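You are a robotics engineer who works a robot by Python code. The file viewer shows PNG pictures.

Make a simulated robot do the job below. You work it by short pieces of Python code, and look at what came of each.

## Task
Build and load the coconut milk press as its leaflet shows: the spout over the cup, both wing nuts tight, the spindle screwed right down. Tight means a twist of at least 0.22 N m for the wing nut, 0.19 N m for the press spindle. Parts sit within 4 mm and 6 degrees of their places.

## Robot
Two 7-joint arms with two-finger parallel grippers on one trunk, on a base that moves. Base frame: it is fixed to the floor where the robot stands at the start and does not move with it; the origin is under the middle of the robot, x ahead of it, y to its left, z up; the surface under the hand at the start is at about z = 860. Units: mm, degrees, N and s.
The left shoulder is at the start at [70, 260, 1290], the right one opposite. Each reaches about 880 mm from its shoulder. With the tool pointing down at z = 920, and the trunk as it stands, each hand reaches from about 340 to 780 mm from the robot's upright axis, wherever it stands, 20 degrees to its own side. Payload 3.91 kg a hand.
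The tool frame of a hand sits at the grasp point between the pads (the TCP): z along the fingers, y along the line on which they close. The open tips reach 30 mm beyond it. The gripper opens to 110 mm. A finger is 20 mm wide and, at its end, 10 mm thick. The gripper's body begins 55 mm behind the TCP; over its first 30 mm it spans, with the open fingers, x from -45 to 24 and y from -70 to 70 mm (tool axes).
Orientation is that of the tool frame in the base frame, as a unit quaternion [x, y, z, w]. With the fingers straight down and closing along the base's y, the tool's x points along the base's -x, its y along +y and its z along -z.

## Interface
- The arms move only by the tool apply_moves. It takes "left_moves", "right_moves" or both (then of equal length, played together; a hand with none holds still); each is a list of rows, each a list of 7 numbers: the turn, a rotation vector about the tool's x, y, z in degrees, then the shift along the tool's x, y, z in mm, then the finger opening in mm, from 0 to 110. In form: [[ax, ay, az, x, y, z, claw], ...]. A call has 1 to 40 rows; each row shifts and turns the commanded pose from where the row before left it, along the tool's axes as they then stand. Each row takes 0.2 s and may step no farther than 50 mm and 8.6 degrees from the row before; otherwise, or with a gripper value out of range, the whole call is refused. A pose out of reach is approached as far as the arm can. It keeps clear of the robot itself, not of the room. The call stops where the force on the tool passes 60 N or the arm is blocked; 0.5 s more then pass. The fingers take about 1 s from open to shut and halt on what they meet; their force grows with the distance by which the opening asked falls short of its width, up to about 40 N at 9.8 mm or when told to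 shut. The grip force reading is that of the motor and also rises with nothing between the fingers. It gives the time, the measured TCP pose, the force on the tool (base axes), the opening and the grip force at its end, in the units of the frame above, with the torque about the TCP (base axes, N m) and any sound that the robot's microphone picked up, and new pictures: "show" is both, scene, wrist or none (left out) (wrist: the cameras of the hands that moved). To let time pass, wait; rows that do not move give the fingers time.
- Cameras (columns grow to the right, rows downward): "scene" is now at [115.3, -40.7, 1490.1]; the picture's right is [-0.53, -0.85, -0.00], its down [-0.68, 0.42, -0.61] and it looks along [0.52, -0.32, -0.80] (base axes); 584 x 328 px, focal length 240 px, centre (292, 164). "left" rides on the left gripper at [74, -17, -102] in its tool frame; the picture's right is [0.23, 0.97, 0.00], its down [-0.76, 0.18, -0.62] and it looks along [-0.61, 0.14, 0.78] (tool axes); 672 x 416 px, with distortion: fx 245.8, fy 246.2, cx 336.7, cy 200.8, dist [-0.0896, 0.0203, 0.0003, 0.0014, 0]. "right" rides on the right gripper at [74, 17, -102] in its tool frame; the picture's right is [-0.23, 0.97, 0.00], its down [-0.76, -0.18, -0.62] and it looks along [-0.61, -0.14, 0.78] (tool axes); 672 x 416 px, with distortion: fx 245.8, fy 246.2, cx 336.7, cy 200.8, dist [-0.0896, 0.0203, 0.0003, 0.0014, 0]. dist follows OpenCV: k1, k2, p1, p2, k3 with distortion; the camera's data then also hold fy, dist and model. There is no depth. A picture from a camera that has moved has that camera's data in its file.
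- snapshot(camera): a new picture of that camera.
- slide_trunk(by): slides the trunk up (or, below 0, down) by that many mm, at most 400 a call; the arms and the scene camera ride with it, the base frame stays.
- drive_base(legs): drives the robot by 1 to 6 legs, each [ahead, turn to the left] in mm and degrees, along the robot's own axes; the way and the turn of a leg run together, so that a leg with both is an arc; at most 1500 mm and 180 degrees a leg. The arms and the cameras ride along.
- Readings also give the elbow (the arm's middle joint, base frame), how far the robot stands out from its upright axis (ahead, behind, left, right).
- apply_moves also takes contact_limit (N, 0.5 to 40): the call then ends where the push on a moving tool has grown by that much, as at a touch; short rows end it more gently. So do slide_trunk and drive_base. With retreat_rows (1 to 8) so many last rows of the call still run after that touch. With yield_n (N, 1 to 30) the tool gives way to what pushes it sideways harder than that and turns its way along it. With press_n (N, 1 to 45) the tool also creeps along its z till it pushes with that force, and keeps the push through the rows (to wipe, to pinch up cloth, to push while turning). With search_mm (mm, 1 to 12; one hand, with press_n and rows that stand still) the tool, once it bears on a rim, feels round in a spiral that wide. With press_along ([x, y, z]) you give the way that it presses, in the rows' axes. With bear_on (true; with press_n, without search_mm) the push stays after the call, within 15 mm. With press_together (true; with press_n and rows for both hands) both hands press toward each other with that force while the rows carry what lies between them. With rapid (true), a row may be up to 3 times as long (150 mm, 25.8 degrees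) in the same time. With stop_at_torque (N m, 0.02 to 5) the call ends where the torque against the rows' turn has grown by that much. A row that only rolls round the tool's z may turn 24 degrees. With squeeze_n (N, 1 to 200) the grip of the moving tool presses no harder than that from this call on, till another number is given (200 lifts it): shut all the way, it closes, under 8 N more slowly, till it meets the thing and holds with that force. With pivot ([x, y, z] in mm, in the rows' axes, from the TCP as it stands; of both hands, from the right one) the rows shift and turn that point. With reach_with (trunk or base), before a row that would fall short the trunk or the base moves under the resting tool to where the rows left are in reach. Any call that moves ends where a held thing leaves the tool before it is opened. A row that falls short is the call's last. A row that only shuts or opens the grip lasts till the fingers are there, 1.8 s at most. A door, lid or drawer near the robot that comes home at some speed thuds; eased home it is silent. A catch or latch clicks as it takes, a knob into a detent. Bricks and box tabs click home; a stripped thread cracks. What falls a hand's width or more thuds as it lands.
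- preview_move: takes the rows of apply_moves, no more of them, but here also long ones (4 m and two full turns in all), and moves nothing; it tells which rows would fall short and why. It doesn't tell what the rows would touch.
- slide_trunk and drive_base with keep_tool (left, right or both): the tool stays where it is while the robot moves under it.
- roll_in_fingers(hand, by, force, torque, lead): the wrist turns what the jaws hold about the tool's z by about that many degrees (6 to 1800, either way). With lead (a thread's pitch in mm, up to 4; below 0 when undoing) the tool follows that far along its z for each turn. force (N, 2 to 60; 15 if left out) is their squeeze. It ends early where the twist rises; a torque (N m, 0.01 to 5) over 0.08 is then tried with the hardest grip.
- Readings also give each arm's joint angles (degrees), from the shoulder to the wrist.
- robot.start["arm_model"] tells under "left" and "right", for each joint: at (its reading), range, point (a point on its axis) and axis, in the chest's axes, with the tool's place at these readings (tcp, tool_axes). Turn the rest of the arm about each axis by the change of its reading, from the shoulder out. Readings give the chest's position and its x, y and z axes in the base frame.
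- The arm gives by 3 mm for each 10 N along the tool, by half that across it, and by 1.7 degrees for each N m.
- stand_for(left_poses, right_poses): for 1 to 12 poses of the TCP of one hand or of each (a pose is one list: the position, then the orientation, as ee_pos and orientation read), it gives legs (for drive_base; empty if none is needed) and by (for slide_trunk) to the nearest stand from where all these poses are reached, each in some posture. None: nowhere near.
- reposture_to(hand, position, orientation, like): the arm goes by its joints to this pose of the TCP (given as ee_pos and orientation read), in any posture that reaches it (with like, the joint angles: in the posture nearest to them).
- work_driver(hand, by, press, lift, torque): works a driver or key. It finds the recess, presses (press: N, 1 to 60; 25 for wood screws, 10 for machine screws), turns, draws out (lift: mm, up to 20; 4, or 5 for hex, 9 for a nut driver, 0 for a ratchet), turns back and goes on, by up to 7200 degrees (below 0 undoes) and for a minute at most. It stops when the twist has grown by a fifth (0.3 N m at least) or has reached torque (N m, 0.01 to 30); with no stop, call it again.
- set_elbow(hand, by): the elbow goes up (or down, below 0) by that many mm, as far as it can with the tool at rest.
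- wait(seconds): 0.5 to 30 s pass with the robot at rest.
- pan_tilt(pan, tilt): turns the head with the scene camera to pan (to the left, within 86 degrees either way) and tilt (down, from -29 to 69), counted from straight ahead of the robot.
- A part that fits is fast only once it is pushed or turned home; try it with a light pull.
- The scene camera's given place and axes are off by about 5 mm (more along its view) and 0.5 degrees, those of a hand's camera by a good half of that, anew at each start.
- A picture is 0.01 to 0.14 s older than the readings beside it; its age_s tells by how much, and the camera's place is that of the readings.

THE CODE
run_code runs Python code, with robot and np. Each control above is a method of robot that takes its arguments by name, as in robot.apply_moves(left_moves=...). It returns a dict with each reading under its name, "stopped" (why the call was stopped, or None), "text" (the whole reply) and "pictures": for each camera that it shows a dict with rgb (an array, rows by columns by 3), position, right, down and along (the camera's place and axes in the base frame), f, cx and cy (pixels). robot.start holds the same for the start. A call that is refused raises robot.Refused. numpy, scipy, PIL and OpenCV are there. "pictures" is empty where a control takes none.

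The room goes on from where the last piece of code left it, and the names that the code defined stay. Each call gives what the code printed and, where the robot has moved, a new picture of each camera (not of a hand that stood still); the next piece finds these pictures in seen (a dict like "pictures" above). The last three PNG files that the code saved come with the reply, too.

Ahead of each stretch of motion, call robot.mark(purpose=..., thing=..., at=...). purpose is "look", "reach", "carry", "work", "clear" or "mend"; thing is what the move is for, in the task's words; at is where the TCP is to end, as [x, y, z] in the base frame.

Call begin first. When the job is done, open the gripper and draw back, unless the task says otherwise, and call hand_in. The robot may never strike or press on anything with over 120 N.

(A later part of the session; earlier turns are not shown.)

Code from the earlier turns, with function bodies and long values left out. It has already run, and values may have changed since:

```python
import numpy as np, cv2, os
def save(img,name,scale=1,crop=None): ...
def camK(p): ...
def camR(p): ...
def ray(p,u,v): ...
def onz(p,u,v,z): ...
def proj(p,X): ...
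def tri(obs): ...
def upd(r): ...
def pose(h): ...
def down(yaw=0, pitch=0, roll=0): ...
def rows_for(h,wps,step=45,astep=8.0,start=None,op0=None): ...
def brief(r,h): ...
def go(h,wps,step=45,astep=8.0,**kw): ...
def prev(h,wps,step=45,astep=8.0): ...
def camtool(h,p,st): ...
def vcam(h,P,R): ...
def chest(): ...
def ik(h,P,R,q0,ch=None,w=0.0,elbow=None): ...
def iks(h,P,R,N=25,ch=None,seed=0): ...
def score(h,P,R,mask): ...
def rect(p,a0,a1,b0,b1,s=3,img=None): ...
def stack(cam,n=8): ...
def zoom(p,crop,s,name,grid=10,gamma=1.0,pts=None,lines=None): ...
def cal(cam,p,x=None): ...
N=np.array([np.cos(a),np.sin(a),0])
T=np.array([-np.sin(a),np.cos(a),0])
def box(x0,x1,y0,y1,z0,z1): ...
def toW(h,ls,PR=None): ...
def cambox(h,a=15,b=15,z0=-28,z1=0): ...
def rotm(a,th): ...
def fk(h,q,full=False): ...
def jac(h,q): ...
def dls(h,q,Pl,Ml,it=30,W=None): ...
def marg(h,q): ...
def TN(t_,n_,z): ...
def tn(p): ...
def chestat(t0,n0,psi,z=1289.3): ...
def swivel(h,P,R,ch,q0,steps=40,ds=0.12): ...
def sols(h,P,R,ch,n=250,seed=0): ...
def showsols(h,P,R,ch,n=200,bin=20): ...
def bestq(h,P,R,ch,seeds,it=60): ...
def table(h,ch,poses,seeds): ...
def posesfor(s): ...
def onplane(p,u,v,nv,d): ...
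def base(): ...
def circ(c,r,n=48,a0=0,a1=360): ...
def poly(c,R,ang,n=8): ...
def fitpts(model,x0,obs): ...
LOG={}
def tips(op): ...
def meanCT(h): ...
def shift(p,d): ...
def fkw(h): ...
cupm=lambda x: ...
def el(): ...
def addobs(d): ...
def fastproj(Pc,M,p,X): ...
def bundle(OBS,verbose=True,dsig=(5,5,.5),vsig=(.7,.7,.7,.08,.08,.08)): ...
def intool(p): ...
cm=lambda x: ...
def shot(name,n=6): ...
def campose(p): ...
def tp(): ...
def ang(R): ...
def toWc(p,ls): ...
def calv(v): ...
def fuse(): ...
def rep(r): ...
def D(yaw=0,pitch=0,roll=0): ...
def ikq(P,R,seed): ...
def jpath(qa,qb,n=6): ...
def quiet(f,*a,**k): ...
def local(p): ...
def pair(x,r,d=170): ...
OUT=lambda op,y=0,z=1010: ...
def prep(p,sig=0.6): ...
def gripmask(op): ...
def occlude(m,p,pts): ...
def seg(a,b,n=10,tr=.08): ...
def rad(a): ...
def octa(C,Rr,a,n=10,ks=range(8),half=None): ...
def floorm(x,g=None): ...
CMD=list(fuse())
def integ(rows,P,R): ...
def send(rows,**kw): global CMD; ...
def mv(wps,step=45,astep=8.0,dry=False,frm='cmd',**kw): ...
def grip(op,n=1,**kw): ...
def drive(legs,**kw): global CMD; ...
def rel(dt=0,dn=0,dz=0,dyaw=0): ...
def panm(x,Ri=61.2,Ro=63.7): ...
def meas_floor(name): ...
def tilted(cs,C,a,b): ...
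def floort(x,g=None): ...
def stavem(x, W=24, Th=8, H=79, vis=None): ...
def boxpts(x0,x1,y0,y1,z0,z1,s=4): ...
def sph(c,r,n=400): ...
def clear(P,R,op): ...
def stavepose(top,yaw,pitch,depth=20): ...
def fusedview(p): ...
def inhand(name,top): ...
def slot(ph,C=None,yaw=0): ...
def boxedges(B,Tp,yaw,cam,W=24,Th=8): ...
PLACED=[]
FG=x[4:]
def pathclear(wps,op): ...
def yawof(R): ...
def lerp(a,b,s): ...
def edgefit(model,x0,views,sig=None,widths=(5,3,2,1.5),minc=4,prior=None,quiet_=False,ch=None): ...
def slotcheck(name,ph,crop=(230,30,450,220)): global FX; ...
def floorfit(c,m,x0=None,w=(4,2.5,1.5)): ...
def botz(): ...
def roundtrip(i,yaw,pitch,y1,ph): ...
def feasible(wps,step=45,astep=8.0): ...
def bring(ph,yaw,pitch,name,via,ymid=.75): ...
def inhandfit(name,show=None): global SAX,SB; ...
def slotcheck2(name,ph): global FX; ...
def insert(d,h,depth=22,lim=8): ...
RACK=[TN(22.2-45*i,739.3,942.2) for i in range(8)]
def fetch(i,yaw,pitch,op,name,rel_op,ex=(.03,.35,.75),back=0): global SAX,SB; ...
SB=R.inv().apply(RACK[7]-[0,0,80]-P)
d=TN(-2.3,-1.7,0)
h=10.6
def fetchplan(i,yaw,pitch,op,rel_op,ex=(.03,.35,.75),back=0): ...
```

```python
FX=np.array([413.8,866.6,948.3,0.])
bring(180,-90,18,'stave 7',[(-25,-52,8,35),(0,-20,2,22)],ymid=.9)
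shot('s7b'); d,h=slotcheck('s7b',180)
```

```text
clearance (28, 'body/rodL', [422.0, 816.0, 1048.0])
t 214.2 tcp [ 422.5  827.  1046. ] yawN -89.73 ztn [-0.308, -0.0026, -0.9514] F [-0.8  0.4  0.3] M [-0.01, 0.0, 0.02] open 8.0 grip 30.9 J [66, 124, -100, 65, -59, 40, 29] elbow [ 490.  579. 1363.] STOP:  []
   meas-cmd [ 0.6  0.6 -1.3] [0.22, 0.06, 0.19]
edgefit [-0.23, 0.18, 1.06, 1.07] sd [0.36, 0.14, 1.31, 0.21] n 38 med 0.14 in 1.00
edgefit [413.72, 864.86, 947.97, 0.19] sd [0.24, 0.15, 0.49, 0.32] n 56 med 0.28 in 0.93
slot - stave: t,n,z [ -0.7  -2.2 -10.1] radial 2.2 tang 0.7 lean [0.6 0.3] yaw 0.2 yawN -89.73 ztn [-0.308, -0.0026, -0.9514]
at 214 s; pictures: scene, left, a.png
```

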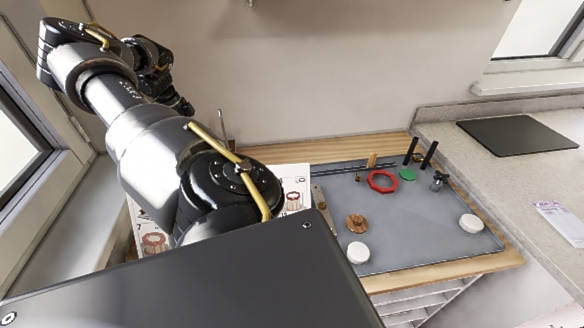

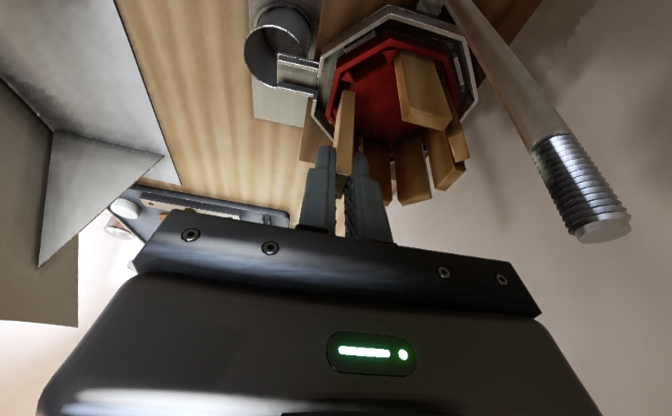

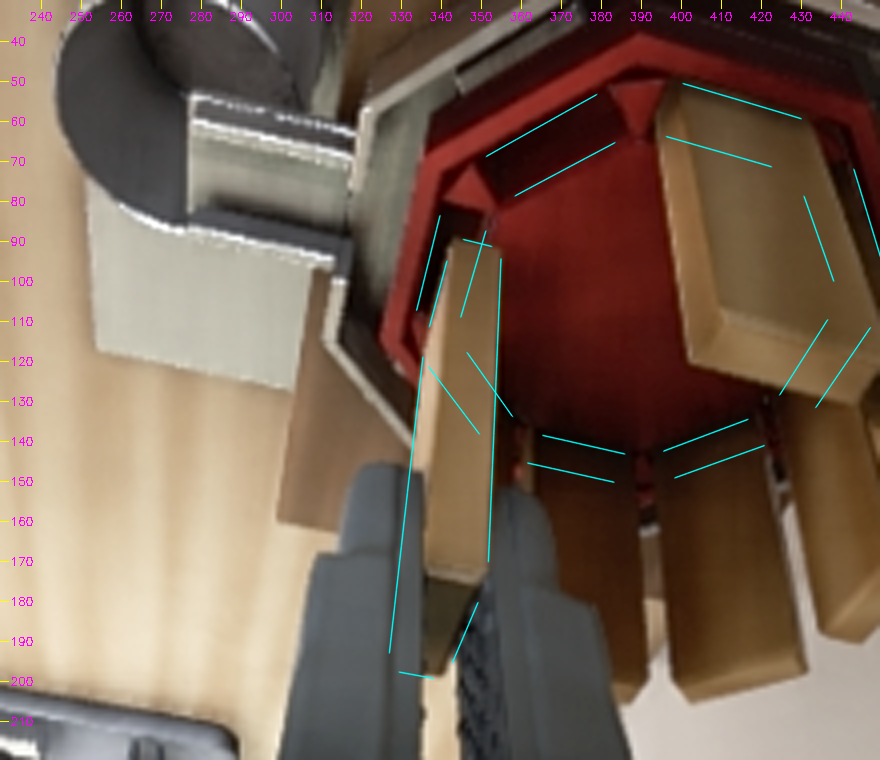

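```python
robot.mark(purpose='carry',thing='stave 7',at=(CMD[0]+d-[0,0,27]).tolist())
insert(d,h)
```

```text
t 217.1 tcp [ 421.7  824.2 1019.2] yawN -89.91 ztn [-0.3084, -0.0002, -0.9512] F [-0.7  1.5  1.6] M [-0.1, -0.03, 0.05] open 8.0 grip 30.5 J [71, 124, -104, 65, -57, 38, 30] elbow [ 490.  580. 1346.] STOP: stopped in row 11 (left hand): the force on the tool changed by as much as was asked; the commanded pose now l []
   meas-cmd [ 0.4 -0.1 -0. ] [0.04, 0.03, 0.08]
bottom z 931.2
at 217 s; pictures: scene, left
```

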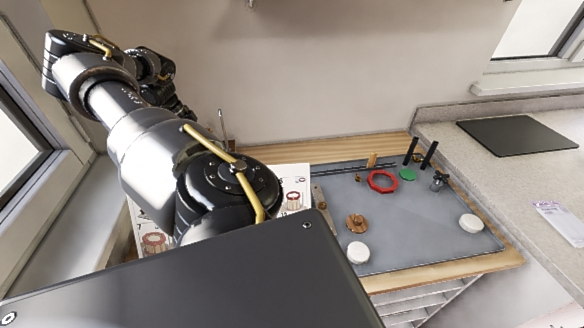

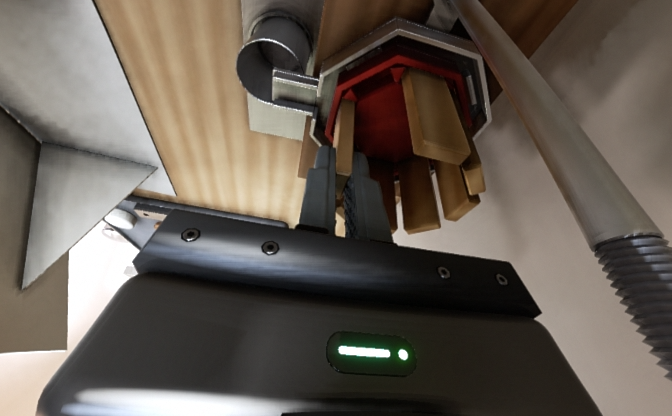

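```python
PLACED.append(180)
for yaw,pitch in((-135,0),(-135,3),(-135,-5),(45,5),(45,10),(45,0)):
    Pg,Rg=stavepose(RACK[5],-90,pitch); sb=Rg.inv().apply(RACK[5]-[0,0,80]-Pg); Rt=D(yaw,pitch)
    Ps=slot(135,TN(414.5,866,932),0)-Rt.apply(sb)
    print(yaw,pitch,tn(Ps),clear(Ps,Rt,22),clear(Ps+[0,0,27],Rt,8))
    w=fetchplan(5,-90,pitch,28,22); 
    P=Pg; Y=lambda s:D(lerp(-90,yaw,s),pitch); Ph=Ps+[0,0,27]
    for z1,z2,z3 in((1005,1035,1050),(990,995,1030),(988,988,1005)):
        w2=[(P+[0,0,34],Rg,0,17),(TN(P@T+30,708,z1),Y(.03),0),(TN(130,712,z2),Y(.3),0),(TN(300,730,z3),Y(.6),0),(Ph+TN(-5,-65,10),Rt,0),(Ph+TN(14,-14,2),Rt,0),(Ph,Rt,0),(Ps,Rt,0)]
        try:
            rows=rows_for('left',w+w2,140,25,start=CMD); r=robot.preview_move(left_moves=rows); print('   ',z1,len(rows),r['text'][:150])
            if 'every row' in r['text']: break
        except Exception as e: print(e)
```

```text
-135 0 [ 442.9  837.6 1022. ] [(24, 'cam/rodL'), (27, 'brk/rodL'), (31, 'body/rodL')] [(31, 'body/rodL'), (45, 'fing/rodL'), (47, 'cam/rodL')]
    1005 24 left hand would fall short: row 8, 9, 10, 11, 12, 13, 17, 18, 19, 20, 21, 22, 23, 24 (row 8: joint 3 at its end (1 is at the shoulder); short by 9.0 m
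    990 24 left hand would fall short: row 8, 9, 10, 11, 12, 13 (row 8: joint 3 at its end (1 is at the shoulder); short by 9.0 mm and 0.0 degrees; another postu
    988 24 left hand would fall short: row 8, 9, 10, 11, 12, 13 (row 8: joint 3 at its end (1 is at the shoulder); short by 9.0 mm and 0.0 degrees; another postu
-135 3 [ 443.7  838.3 1022. ] [(25, 'cam/rodL'), (25, 'brk/rodL'), (26, 'body/rodL')] [(27, 'body/rodL'), (41, 'fing/rodL'), (46, 'cam/rodL')]
    1005 24 left hand would fall short: row 17, 18, 19, 20, 21, 22, 23, 24 (row 17: joint 3, 5 at its end (1 is at the shoulder); short by 89.0 mm and 4.0 degrees
    990 24 every row is in reach
-135 -5 [ 441.7  836.3 1021.9] [(25, 'cam/rodL'), (32, 'brk/rodL'), (38, 'body/rodL')] [(38, 'body/rodL'), (44, 'fing/rodL'), (46, 'body/rodR')]
    1005 24 left hand would fall short: row 8, 9, 10, 11, 12, 13, 14 (row 8: joint 1 at its end (1 is at the shoulder); short by 69.0 mm and 2.0 degrees; another 
    990 24 left hand would fall short: row 8, 9, 10, 11, 12, 13, 14 (row 8: joint 1 at its end (1 is at the shoulder); short by 69.0 mm and 2.0 degrees; another 
    988 24 left hand would fall short: row 8, 9, 10, 11, 12, 13, 14 (row 8: joint 1 at its end (1 is at the shoulder); short by 69.0 mm and 2.0 degrees; another 
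45 5 [ 441.7  836.3 1021.9] [(17, 'lump/rodL'), (40, 'body/rodL'), (44, 'body/rodR')] [(19, 'lump/rodL'), (40, 'body/rodL'), (44, 'fing/rodL')]
    1005 25 left hand would fall short: row 17, 18, 19, 20, 21, 22, 23, 24, 25 (row 17: joint 5 at its end (1 is at the shoulder); short by 96.0 mm and 11.0 degre
    990 25 every row is in reach
45 10 [ 440.5  835.1 1021.7] [(24, 'lump/rodL'), (39, 'body/rodR'), (43, 'fing/rodL')] [(27, 'lump/rodL'), (41, 'body/rodR'), (43, 'fing/rodL')]
    1005 25 left hand would fall short: row 22 (row 22: joint 5, 7 at its end (1 is at the shoulder); short by 15.0 mm and 7.0 degrees; another posture of the arm
    990 25 left hand would fall short: row 22 (row 22: joint 5, 7 at its end (1 is at the shoulder); short by 17.0 mm and 7.0 degrees; another posture of the arm
    988 25 left hand would fall short: row 22 (row 22: joint 5, 7 at its end (1 is at the shoulder); short by 20.0 mm and 8.0 degrees; another posture of the arm
45 0 [ 442.9  837.6 1022. ] [(10, 'lump/rodL'), (33, 'body/rodL'), (39, 'flange/rodL')] [(12, 'lump/rodL'), (33, 'body/rodL'), (45, 'fing/rodL')]
    1005 25 left hand would fall short: row 8, 9, 10, 11, 12, 13, 17, 18, 19, 20, 21, 22, 23, 24, 25 (row 8: joint 3 at its end (1 is at the shoulder); short by 9
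    990 25 left hand would fall short: row 8, 9, 10, 11, 12, 13 (row 8: joint 3 at its end (1 is at the shoulder); short by 9.0 mm and 0.0 degrees; another postu
    988 25 left hand would fall short: row 8, 9, 10, 11, 12, 13 (row 8: joint 3 at its end (1 is at the shoulder); short by 9.0 mm and 0.0 degrees; another postu
at 217 s; pictures: scene
```

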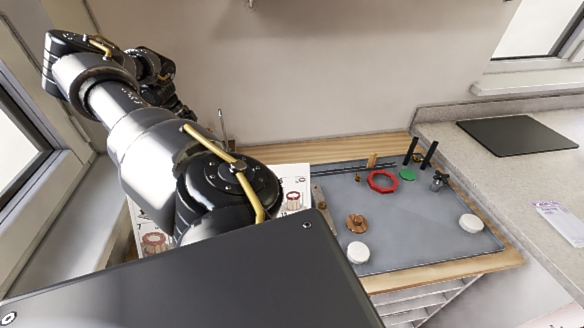

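```python
w=fetchplan(5,-90,5,28,22); print(feasible(w))
fetch(5,-90,5,28,('stave 7','stave 8'),22)
shot('s8a'); inhandfit('s8a','a.png')
```

```text
(True, 'every row is in reach')
t 217.7 tcp [ 422.8  824.3 1018.9] yawN -89.81 ztn [-0.309, 0.0013, -0.951] F [0.4 0.4 0.1] M [0.02, -0.04, -0.01] open 21.6 grip 0.2 J [71, 124, -104, 65, -57, 38, 30] elbow [ 492.  582. 1342.] STOP:  []
   meas-cmd [ 1.5  0.  -0.3] [-0.01, -0.0, 0.19]
clearance (26, 'body/rodL', [421.0, 824.0, 1041.0])
t 222.8 tcp [-201.4  739.1  949.9] yawN -90.00 ztn [-0.0867, -0.0, -0.9962] F [ 0.2  0.2 -1. ] M [0.03, 0.03, -0.01] open 27.9 grip 0.1 J [86, 38, -131, 20, -62, 40, 76] elbow [ -13.  550. 1247.] STOP:  []
   meas-cmd [-0.3 -0.2 -2.2] [0.0, 0.03, -0.0]
t 223.9 tcp [-201.7  739.4  950.4] yawN -89.99 ztn [-0.0863, -0.0014, -0.9963] F [-0.2  0.2  0.7] M [0.05, 0.01, -0.02] open 8.0 grip 27.6 J [86, 37, -131, 20, -62, 40, 76] elbow [ -11.  547. 1250.] STOP:  []
   meas-cmd [-0.6  0.1 -1.7] [0.08, 0.05, 0.01]
bottom in tool [ 6.5  0.  88. ]
edgefit [-0.61, 0.61, -1.41, 0.05] sd [0.36, 0.15, 0.27, 0.25] n 35 med 0.18 in 0.97
in hand [ 5.9  0.6 88. ] lean [-0.8  0.1 80. ]
at 224 s; pictures: scene, left, a.png
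```

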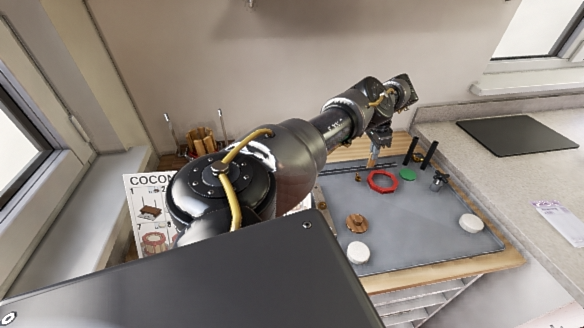

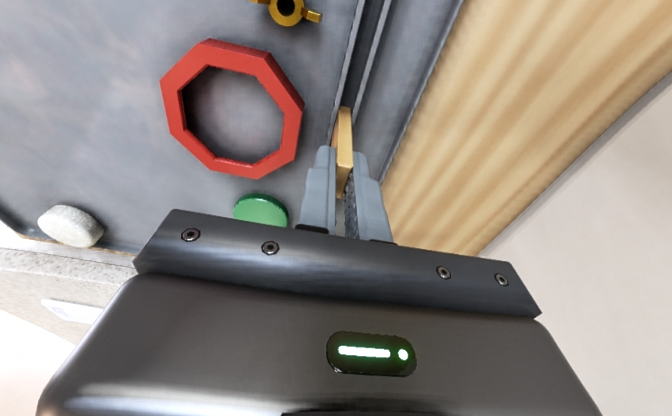

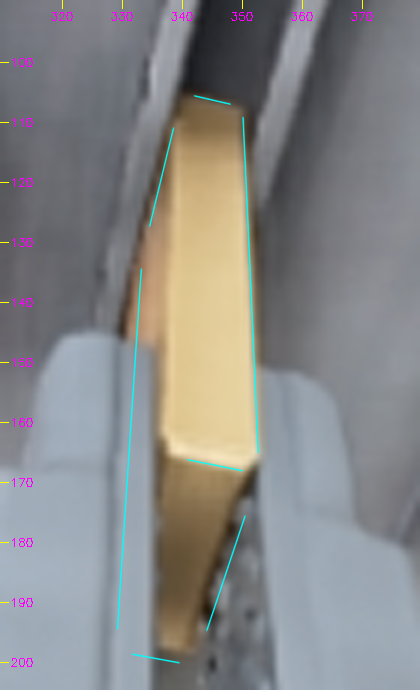

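```python
FX=np.array([413.8,865.8,948.3,0.]); SB[1]=0.3
bring(135,-135,5,'stave 8',[(-10,-66,10,35),(18,-30,5,25),(11,-11,1,18)],ymid=.6)
shot('s8b'); d,h=slotcheck('s8b',135,crop=(250,40,470,230))
```

```text
left hand would fall short: row 9, 10, 11, 12, 13, 14, 15, 16, 17, 18, 19, 20, 21, 22 (row 9: joint 5 at its end (1 is at the shou
clearance (25, 'body/rodL', [455.0, 827.0, 1049.0])
t 229.4 tcp [ 442.6  839.3 1047.3] yawN -134.87 ztn [-0.0594, -0.0585, -0.9965] F [-0.9  1.  -0.1] M [-0.01, 0.0, -0.02] open 8.0 grip 27.3 J [53, 118, -98, 60, -62, 39, -16] elbow [ 439.  610. 1380.] STOP:  []
   meas-cmd [-1.1  0.8 -0.2] [-0.18, 0.14, 0.13]
edgefit [-0.25, -0.52, 1.1, 0.87] sd [0.5, 0.19, 1.36, 0.3] n 22 med 0.28 in 0.91
edgefit [415.52, 864.81, 948.4, -0.24] sd [0.26, 0.25, 0.59, 0.61] n 25 med 0.20 in 1.00
slot - stave: t,n,z [  2.6  -1.4 -10.7] radial 2.8 tang -0.8 lean [0.2 0.2] yaw -0.2 yawN -134.87 ztn [-0.0594, -0.0585, -0.9965]
at 229 s; pictures: scene, left, a.png
```

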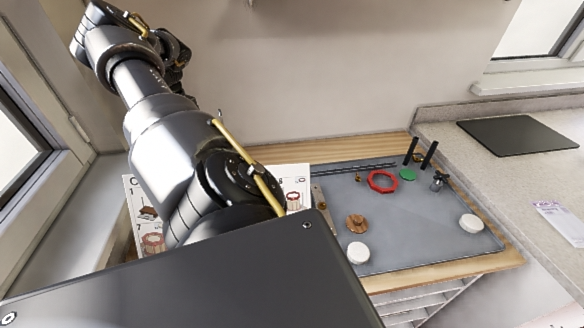

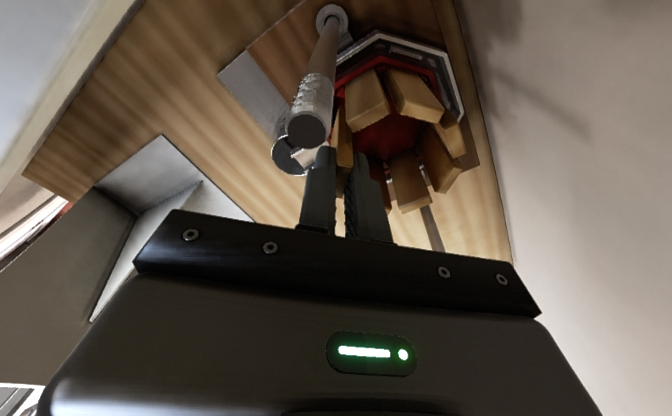

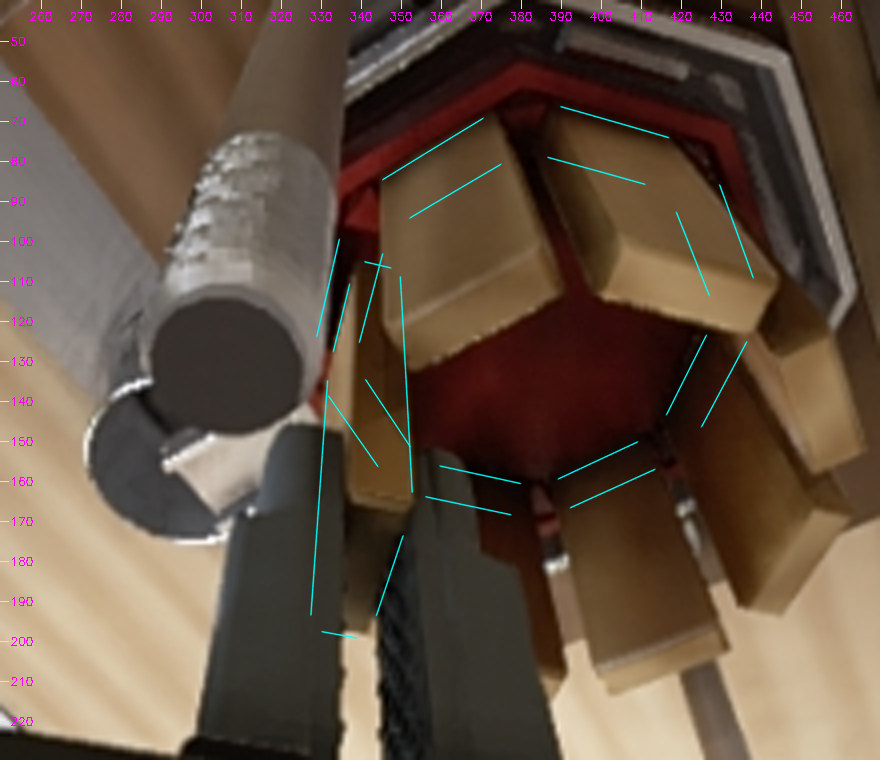

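```python
d=TN(2.2,-1.2,0)
robot.mark(purpose='carry',thing='stave 8',at=(CMD[0]+d-[0,0,27]).tolist())
insert(d,h)
```

```text
t 232.2 tcp [ 446.4  838.3 1021. ] yawN -134.94 ztn [-0.0644, -0.0595, -0.9961] F [-2.4  0.7  0.8] M [-0.07, -0.12, -0.02] open 8.0 grip 27.3 J [57, 116, -103, 59, -59, 38, -15] elbow [ 444.  613. 1364.] STOP: stopped in row 12 (left hand): the force on the tool changed by as much as was asked; the commanded pose now l []
   meas-cmd [0.4 1.1 0. ] [-0.12, -0.15, 0.08]
bottom z 932.8
at 232 s; pictures: scene, left
```

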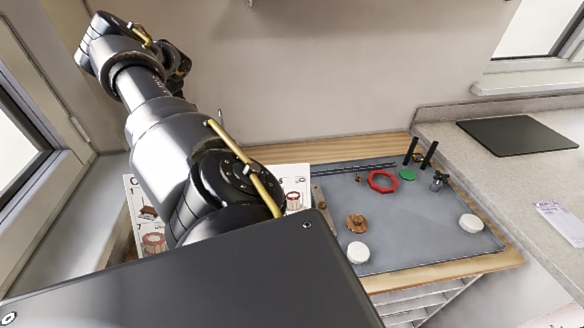

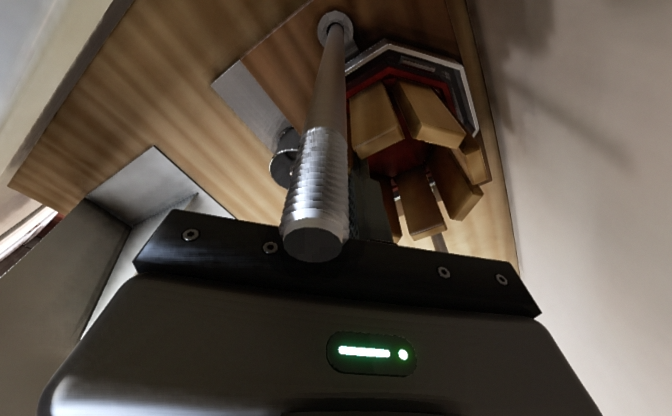

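```python
PLACED.append(135)
c,P,R=local(LOG['s8a']); zoom(c,(150,25,320,190),6,'a.png',grid=10,gamma=.6)
c,P,R=local(LOG['s7a']); zoom(c,(120,0,330,130),5,'b.png',grid=10,gamma=.6)
print(list(LOG.keys())); print(FG)
```

```text
['cup0', 'cup1', 'cup2', 'cup3', 'cup4', 'cup5', 'cup6', 'cup7', 'pan0', 'pan1', 'pan2', 'pan3', 'pan4', 'pan5', 'pan6', 'fl0', 'fl1', 'fl2', 'fl3', 'fl4', 'fl5', 'fl6', 's1a', 's1b', 's1c', 's1d', 's2c', 's2d', 's3c', 's3d', 's4b', 's4c', 's4d', 's5b', 's5c', 's5d', 's6b', 's6c', 's6d', 's7a', 's7b', 's8a', 's8b']
[51.  45.2 36.  12.6 -0.4]
at 232 s; pictures: a.png, b.png
```

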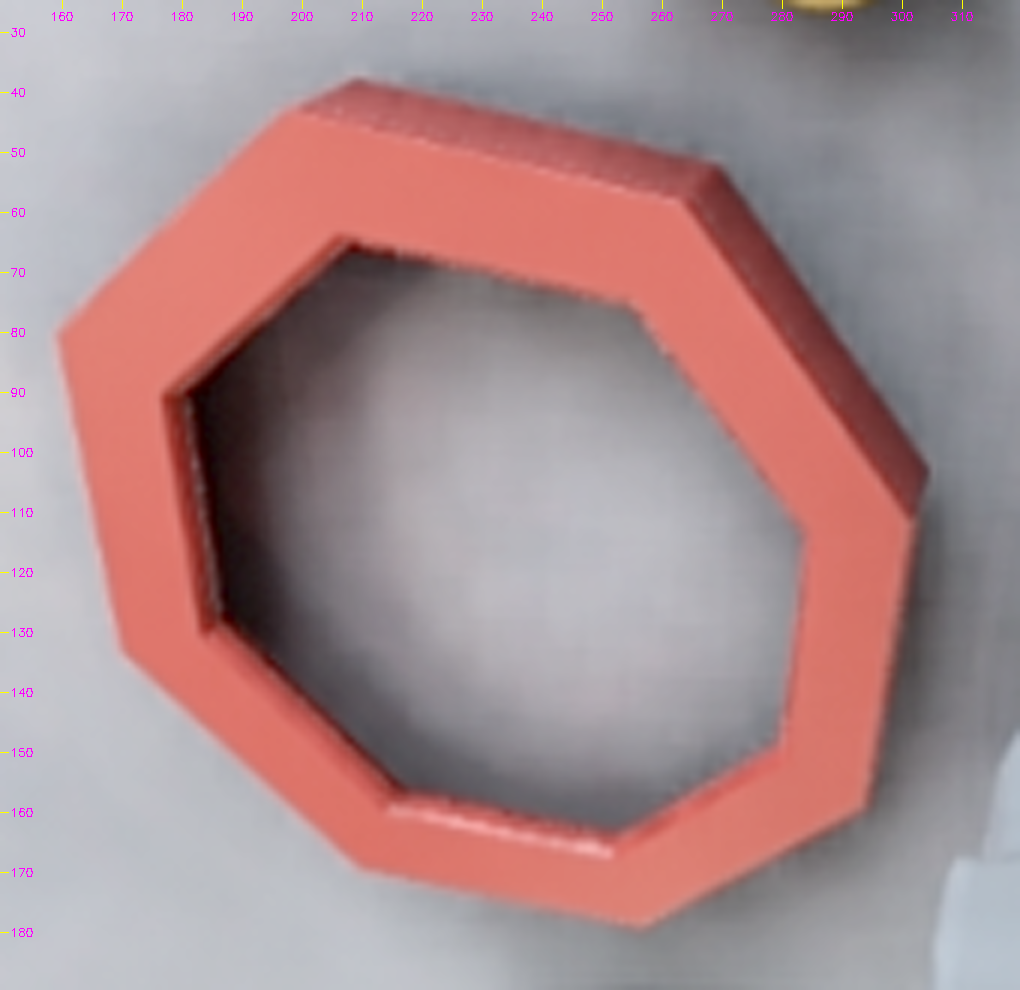

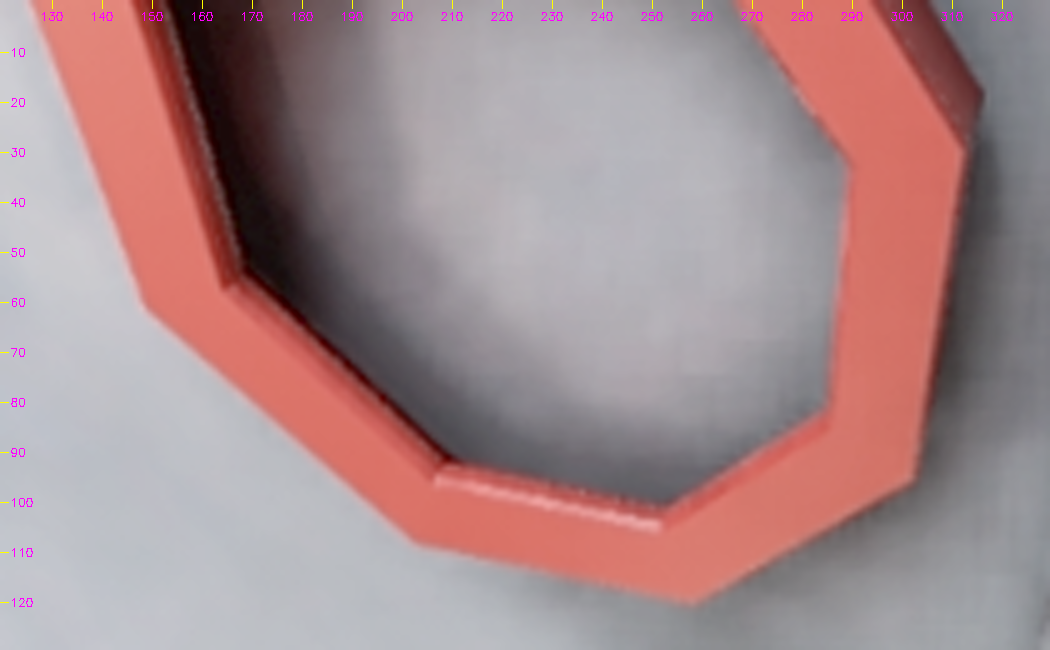

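```python
def ringm(x):  # t,n,z,yaw,Ro,Ri,H,th
    C=TN(*x[:3]); return octa(C,x[4],x[3],12,half=18)+octa(C,x[5],x[3],10,half=12)+octa(C-[0,0,x[6]],x[4],x[3],12,half=18)+octa(C-[0,0,x[7]],x[5],x[3],10,half=12)
def ringidx(x,cp):
    C=TN(*x[:3]); idx=list(range(16))
    for k in range(8):
        e=rad(x[3]+45*k)[0]; v=(cp-(C+e*x[4])); 
        if v@e>12: idx.append(16+k)
    return idx
x0=[-215.5,657.7,880.5,1,51,36,18,4]
vs=[]
for nm in('s8a','s7a'):
    c,P,R=local(LOG[nm]); vs.append((c,gripmask(8),ringidx(x0,c['position'])))
    print(nm,edgefit(ringm,x0,vs[-1:],sig=[5,5,.5,3,2,2,3,1],widths=(4,2.5,1.5),ch=[1,-.5,-.5]))
RX=edgefit(ringm,x0,vs,sig=[5,5,2,3,2,2,3,1],widths=(4,2.5,1.5),ch=[1,-.5,-.5])
zoom(vs[0][0],(150,25,320,190),6,'a.png',grid=10,gamma=.6,lines=[ringm(RX)[i] for i in vs[0][2]]+ringm(RX)[24:]);
```

```text
edgefit [-214.54, 658.78, 880.49, -1.33, 50.48, 37.33, 14.45, 4.0] sd [0.3, 0.2, 0.5, 0.35, 0.17, 0.16, 0.57, 1.0] n 150 med 0.20 in 0.99
s8a [-214.5  658.8  880.5   -1.3   50.5   37.3   14.4    4. ]
edgefit [-215.98, 657.86, 880.51, -1.62, 51.03, 36.72, 15.14, 4.0] sd [0.3, 0.23, 0.5, 0.45, 0.19, 0.18, 1.26, 1.0] n 89 med 0.09 in 0.99
s7a [-216.   657.9  880.5   -1.6   51.    36.7   15.1    4. ]
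edgefit [-214.09, 659.02, 881.65, -1.44, 50.1, 36.96, 15.27, 4.0] sd [0.79, 0.53, 1.38, 0.31, 0.41, 0.32, 0.56, 1.0] n 185 med 0.17 in 0.95
at 232 s; pictures: a.png
```

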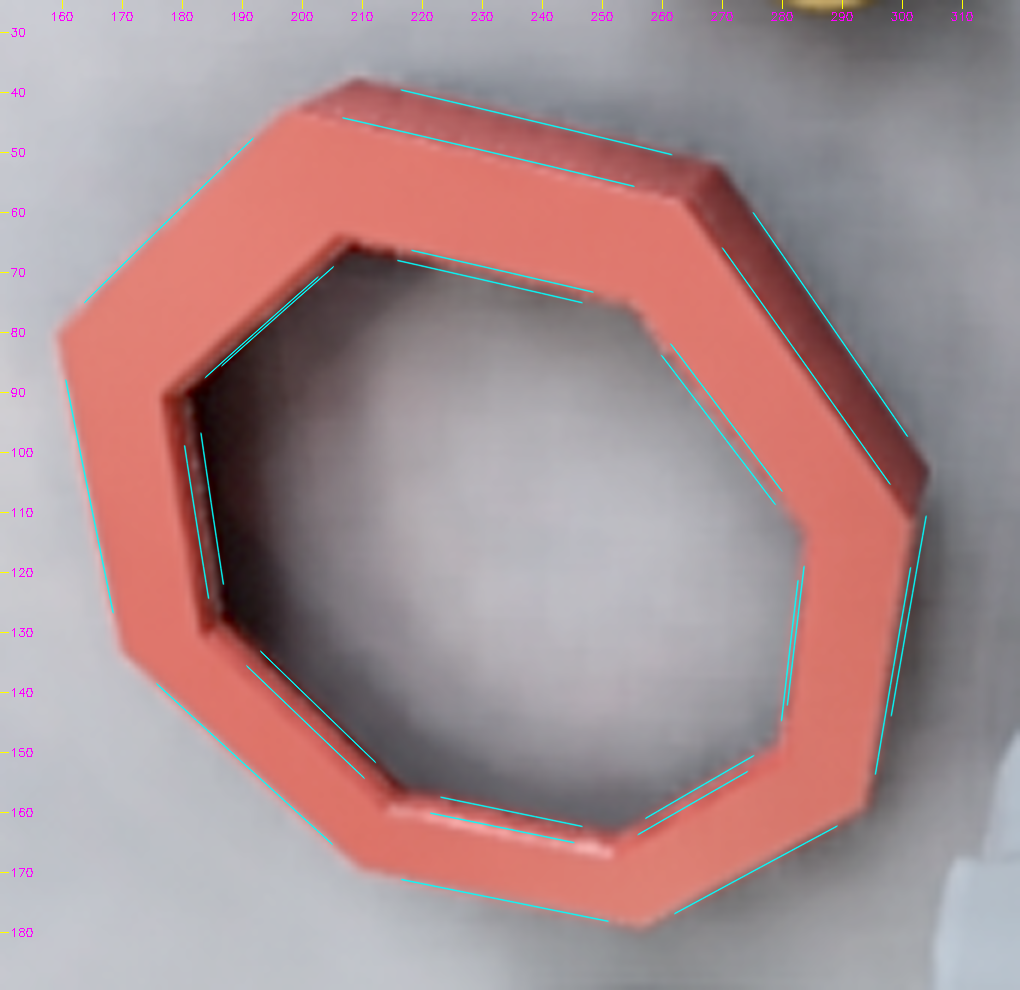

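```python
c,P,R=local(LOG['s8b']); Cb=TN(415.5,864.8,948.4)
L=[]
for ph in PLACED[:-1]:
    B=slot(ph,Cb,0)-[0,0,16.4]; L+=[s for u,s in boxedges(B,B+[0,0,80],ph,c['position'])[0] if u]
zoom(c,(330,60,480,230),6,'a.png',grid=10,gamma=.7,lines=L)
for yaw in(0,-45,-90,-135):
    for p in(0,5,10,15):
        R_=D(yaw,p); Pp=TN(414.8,866.4,1008)-R_.apply([0,0,23]); print(yaw,p,clear(Pp,R_,110))
```

```text
0 0 [(9, 'fing/rodL'), (11, 'fing/rodR'), (18, 'body/rodL')]
0 5 [(9, 'fing/rodL'), (11, 'fing/rodR'), (18, 'body/rodL')]
0 10 [(9, 'fing/rodL'), (11, 'fing/rodR'), (18, 'body/rodL')]
0 15 [(9, 'fing/rodL'), (11, 'fing/rodR'), (18, 'body/rodL')]
-45 0 [(25, 'lump/rodR'), (30, 'body/rodL'), (34, 'body/rodR')]
-45 5 [(22, 'body/rodL'), (30, 'lump/rodR'), (37, 'fing/rodL')]
-45 10 [(13, 'body/rodL'), (31, 'fing/rodL'), (35, 'lump/rodR')]
-45 15 [(5, 'body/rodL'), (24, 'fing/rodL'), (38, 'flange/rodL')]
-90 0 [(26, 'cam/rodL'), (32, 'fing/wall'), (36, 'lump/rodR')]
-90 5 [(20, 'cam/rodL'), (30, 'brk/rodL'), (32, 'fing/wall')]
-90 10 [(19, 'cam/rodL'), (24, 'brk/rodL'), (32, 'fing/wall')]
-90 15 [(20, 'cam/rodL'), (21, 'brk/rodL'), (28, 'body/rodL')]
-135 0 [(25, 'lump/rodR'), (31, 'body/rodL'), (34, 'body/rodR')]
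-135 5 [(22, 'body/rodL'), (24, 'wrist/wall'), (30, 'lump/rodR')]
-135 10 [(11, 'wrist/wall'), (14, 'body/rodL'), (24, 'cam/wall')]
-135 15 [(-2, 'wrist/wall'), (5, 'body/rodL'), (17, 'cam/wall')]
at 232 s; pictures: a.png
```

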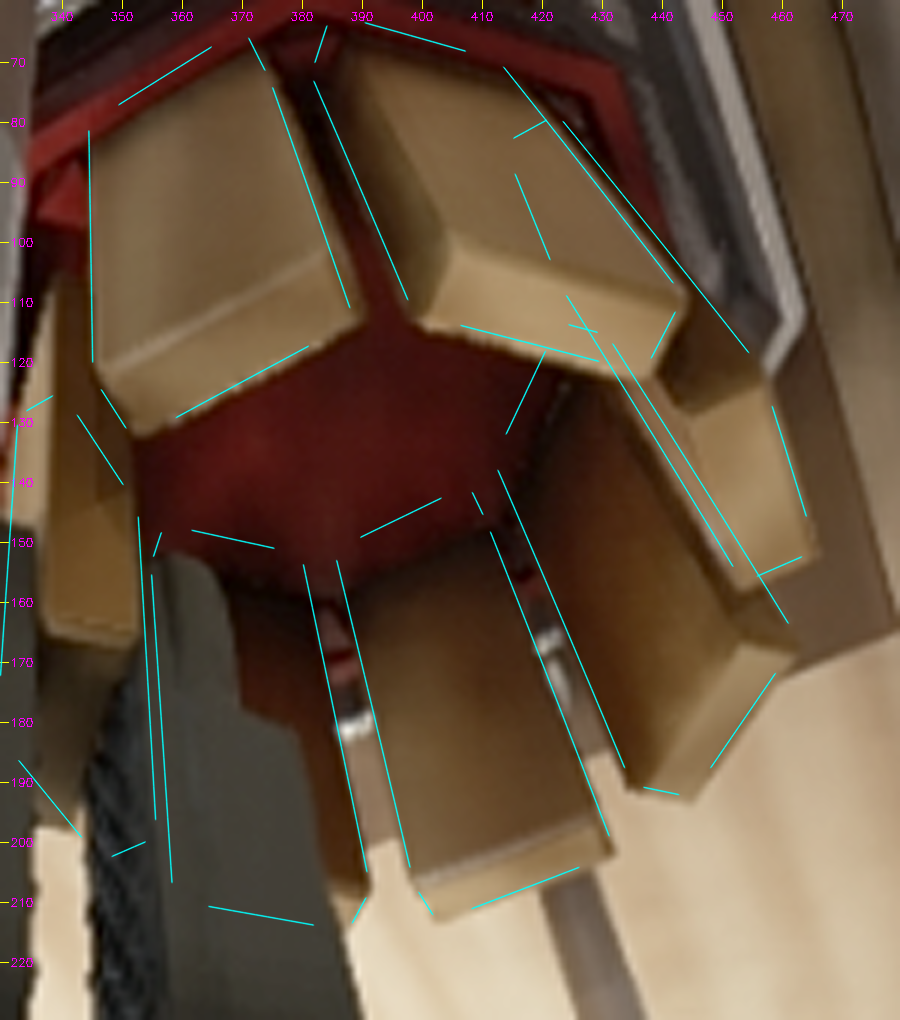

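```python
RC=TN(-215.6,658,879)
def gpose(C,yaw,pitch,dz): R=D(yaw,pitch); return C-R.apply([0,0,dz]),R
def exitplan(Pg,Rg,op,rel_op,zup=1062,hover=42,ex=(.03,.35,.75),nmid=730):
    P,R=CMD; y0=yawof(R); p0=np.degrees(np.arccos(np.clip(-R.apply([0,0,1])[2],-1,1))); yaw=yawof(Rg); pitch=np.degrees(np.arccos(np.clip(-Rg.apply([0,0,1])[2],-1,1)))
    Y=lambda s,q:D(lerp(y0,yaw,s),lerp(p0,pitch,q)); tg=Pg@T
    return [(TN(*tn(P)[:2],zup),R,rel_op,22),(TN(lerp(P@T,400,.7),775,zup),Y(ex[0],0),lerp(rel_op,op,.2)),(TN(290,nmid,1030),Y(ex[1],.3),lerp(rel_op,op,.5)),(TN((290+tg)/2,lerp(nmid,Pg@N,.35),1000),Y(ex[2],.75),op),(Pg+[0,0,hover],Rg,op)]
for p in(0,3,5,8):
    Pg,Rg=gpose(TN(-215.6,658,872),-91.4,p,23)
    w=exitplan(Pg,Rg,110,22,hover=30)+[(Pg,Rg,110)]
    for yw in(0,-45):
        Pp,Rp=gpose(TN(414.8,866.4,1008),yw,p,23); Y=lambda s:D(lerp(-91.4,yw,s),p)
        w2=[(Pg+[0,0,50],Rg,0),(TN(-130,680,975),Y(.03),0),(TN(130,712,995),Y(.35),0),(TN(300,730,1035),Y(.75),0),(TN(408,775,1056),Rp,0),(Pp+[0,0,22],Rp,0),(Pp,Rp,0)]
        rows=rows_for('left',w+w2,140,25,start=CMD); r=robot.preview_move(left_moves=rows); print(p,yw,len(rows),r['text'][:150])
```

```text
0 0 18 every row is in reach
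0 -45 18 every row is in reach
3 0 18 every row is in reach
3 -45 18 every row is in reach
5 0 18 every row is in reach
5 -45 18 every row is in reach
8 0 18 every row is in reach
8 -45 18 every row is in reach
at 232 s; pictures: scene
```

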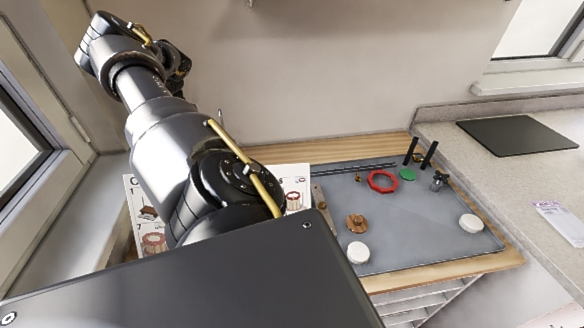

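```python
Pg,Rg=gpose(TN(-215.6,658,872),-91.4,0,23)
robot.mark(purpose='clear',thing='stave 8',at=(CMD[0]+[0,0,42]).tolist())
grip(22)
w=exitplan(Pg,Rg,110,22,hover=26)
robot.mark(purpose='reach',thing='top ring',at=Pg.tolist())
assert pathclear(w,45)>5
r=mv(w)
shot('rg0'); c,P,R=local(LOG['rg0']); x0=[-215.6,658,879,-1.4,51,37,15.5,4]; idx=ringidx(x0,c['position'])
RX=edgefit(ringm,x0,[(c,gripmask(110),idx)],sig=[5,5,3,3,.2,2,1,1],widths=(4,2.5,1.5),ch=[1,-.5,-.5])
print(tn(P))
zoom(c,(230,40,450,220),4,'a.png',grid=10,gamma=.7,lines=[ringm(RX)[i] for i in idx]);
```

```text
t 233.0 tcp [ 447.9  837.8 1021.5] yawN -134.92 ztn [-0.0631, -0.0583, -0.9963] F [ 0.1  0.1 -1.1] M [0.0, 0.01, 0.0] open 21.9 grip 0.2 J [57, 116, -103, 59, -59, 38, -15] elbow [ 444.  613. 1364.] STOP:  []
   meas-cmd [2.  0.6 0.5] [-0.18, -0.08, 0.1]
clearance (24, 'body/rodL', [446.0, 837.0, 1041.0])
t 237.8 tcp [-215.3  657.6  920.6] yawN -91.41 ztn [0.0033, -0.0007, -1.0] F [ 0.5 -0.3 -0.1] M [-0.01, -0.05, -0.02] open 110.0 grip 0.1 J [84, 39, -112, 37, -70, 18, 81] elbow [  -8.  551. 1252.] STOP:  []
   meas-cmd [ 0.3 -0.5 -0.4] [0.04, 0.19, -0.01]
edgefit [-215.58, 658.12, 879.08, -1.47, 50.99, 38.08, 16.07, 4.0] sd [0.31, 0.1, 0.59, 0.33, 0.2, 0.18, 0.82, 1.0] n 137 med 0.11 in 0.99
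[-215.3  657.6  920.6]
at 238 s; pictures: scene, left, a.png
```

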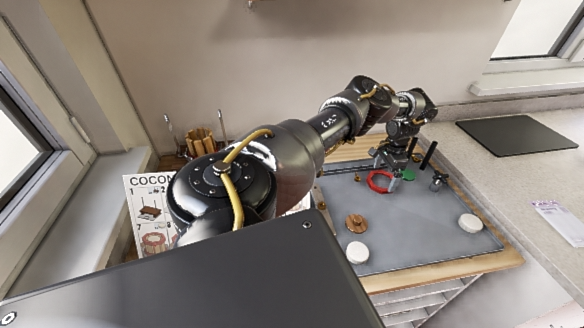

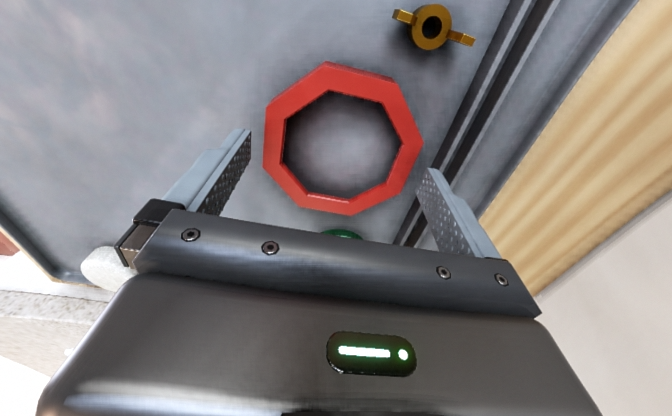

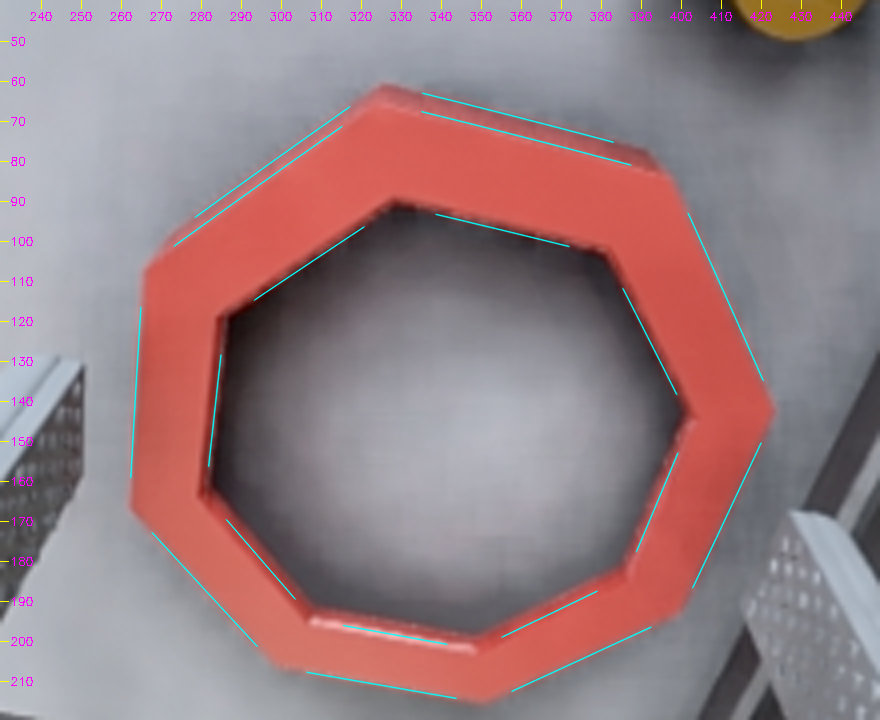

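```python
print([tn(onz(c,u,v,z)) for u,v in((394,243),(440,160),(490,50)) for z in(862,878)])
print(tn(CMD[0]))
r=mv([(TN(-215.6,658.2,896.5),Rg,110,13)],contact_limit=8)
if not r['stopped']:
    grip(0,squeeze_n=30)
    shot('rg1'); c,P,R=local(LOG['rg1']); idx=ringidx(RX,c['position'])
    RX1=edgefit(ringm,RX,[(c,gripmask(102),idx)],sig=[5,5,3,3,.2,2,1,1],widths=(4,2.5,1.5),ch=[1,-.5,-.5]); print(tn(P),R.inv().apply(TN(*RX1[:3])-P))
```

```text
[array([-308.9,  732.9,  862. ]), array([-292.6,  724. ,  878. ]), array([-213.2,  736.1,  862. ]), array([-206.2,  726.8,  878. ]), array([-136.9,  733.6,  862. ]), array([-137.2,  724.6,  878. ])]
[-215.6  658.   921. ]
t 239.1 tcp [-215.5  660.2  897.3] yawN -91.43 ztn [-0.0022, -0.0012, -1.0] F [0.2 0.2 0.6] M [0.01, -0.01, 0.05] open 110.0 grip 0.1 J [81, 36, -114, 32, -68, 20, 79] elbow [ -19.  539. 1233.] STOP:  []
   meas-cmd [0.1 2.  0.8] [0.07, -0.13, -0.03]
t 239.9 tcp [-214.4  659.2  897. ] yawN -91.43 ztn [-0.0015, -0.0015, -1.0] F [-0.4 -0.1  0.9] M [0.07, 0.0, 0.02] open 100.3 grip 27.7 J [81, 37, -113, 32, -68, 20, 80] elbow [ -18.  543. 1231.] STOP:  []
   meas-cmd [1.2 1.  0.5] [0.09, -0.09, -0.03]
edgefit [-214.91, 659.35, 879.26, -1.41, 50.97, 38.29, 17.13, 4.0] sd [0.3, 0.1, 0.52, 0.3, 0.2, 0.18, 0.64, 1.0] n 115 med 0.13 in 0.97
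[-214.4  659.2  897. ] [-0.5  0.2 17.7]
at 240 s; pictures: scene, left
```

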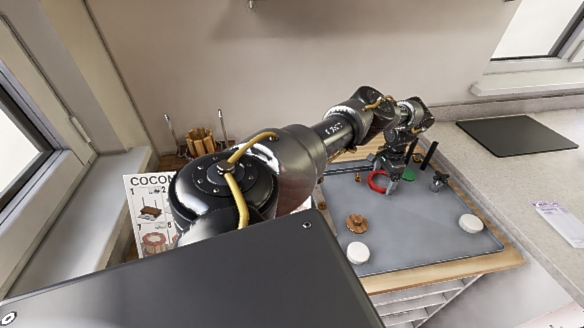

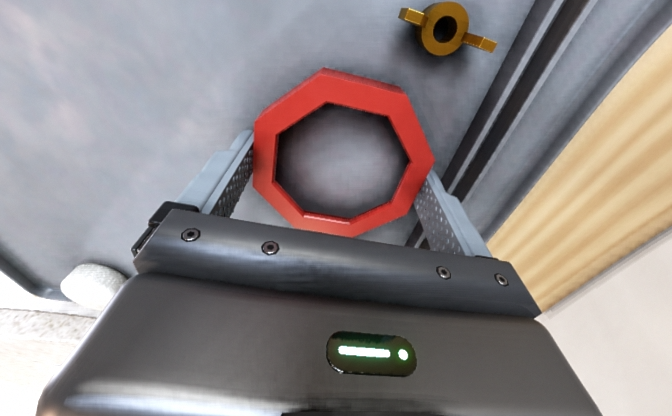

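```python
P,R=CMD; Rp=D(-45,0); Ph=TN(414.6,866.0,1052.5); Y=lambda s:D(lerp(-91.4,-45,s),0)
robot.mark(purpose='carry',thing='top ring',at=(Ph-[0,0,18]).tolist())
w=[(P+[0,0,35],R,0,17),(TN(-130,680,975),Y(.03),0),(TN(130,712,995),Y(.35),0),(TN(300,730,1035),Y(.75),0),(TN(400,780,1060),Rp,0,35),(Ph+TN(0,-22,5),Rp,0,25),(Ph,Rp,0,14)]
print(feasible(w)); assert pathclear(w,102)>8
r=mv(w); shot('rg2')
c,P,R=local(LOG['rg2']); zoom(c,(220,10,470,250),4,'a.png',grid=10,gamma=.7);
```

```text
(True, 'every row is in reach')
clearance (23, 'body/rodL', [415.0, 844.0, 1058.0])
t 245.4 tcp [ 414.8  867.3 1053.7] yawN -44.75 ztn [0.0029, 0.0028, -1.0] F [ 0.8 -0.5 -0.5] M [0.02, -0.01, -0.02] open 100.3 grip 27.1 J [48, 114, -90, 57, -64, 34, 76] elbow [ 415.  624. 1376.] STOP:  []
   meas-cmd [0.2 1.3 1.2] [-0.16, 0.16, 0.25]
at 245 s; pictures: scene, left, a.png
```

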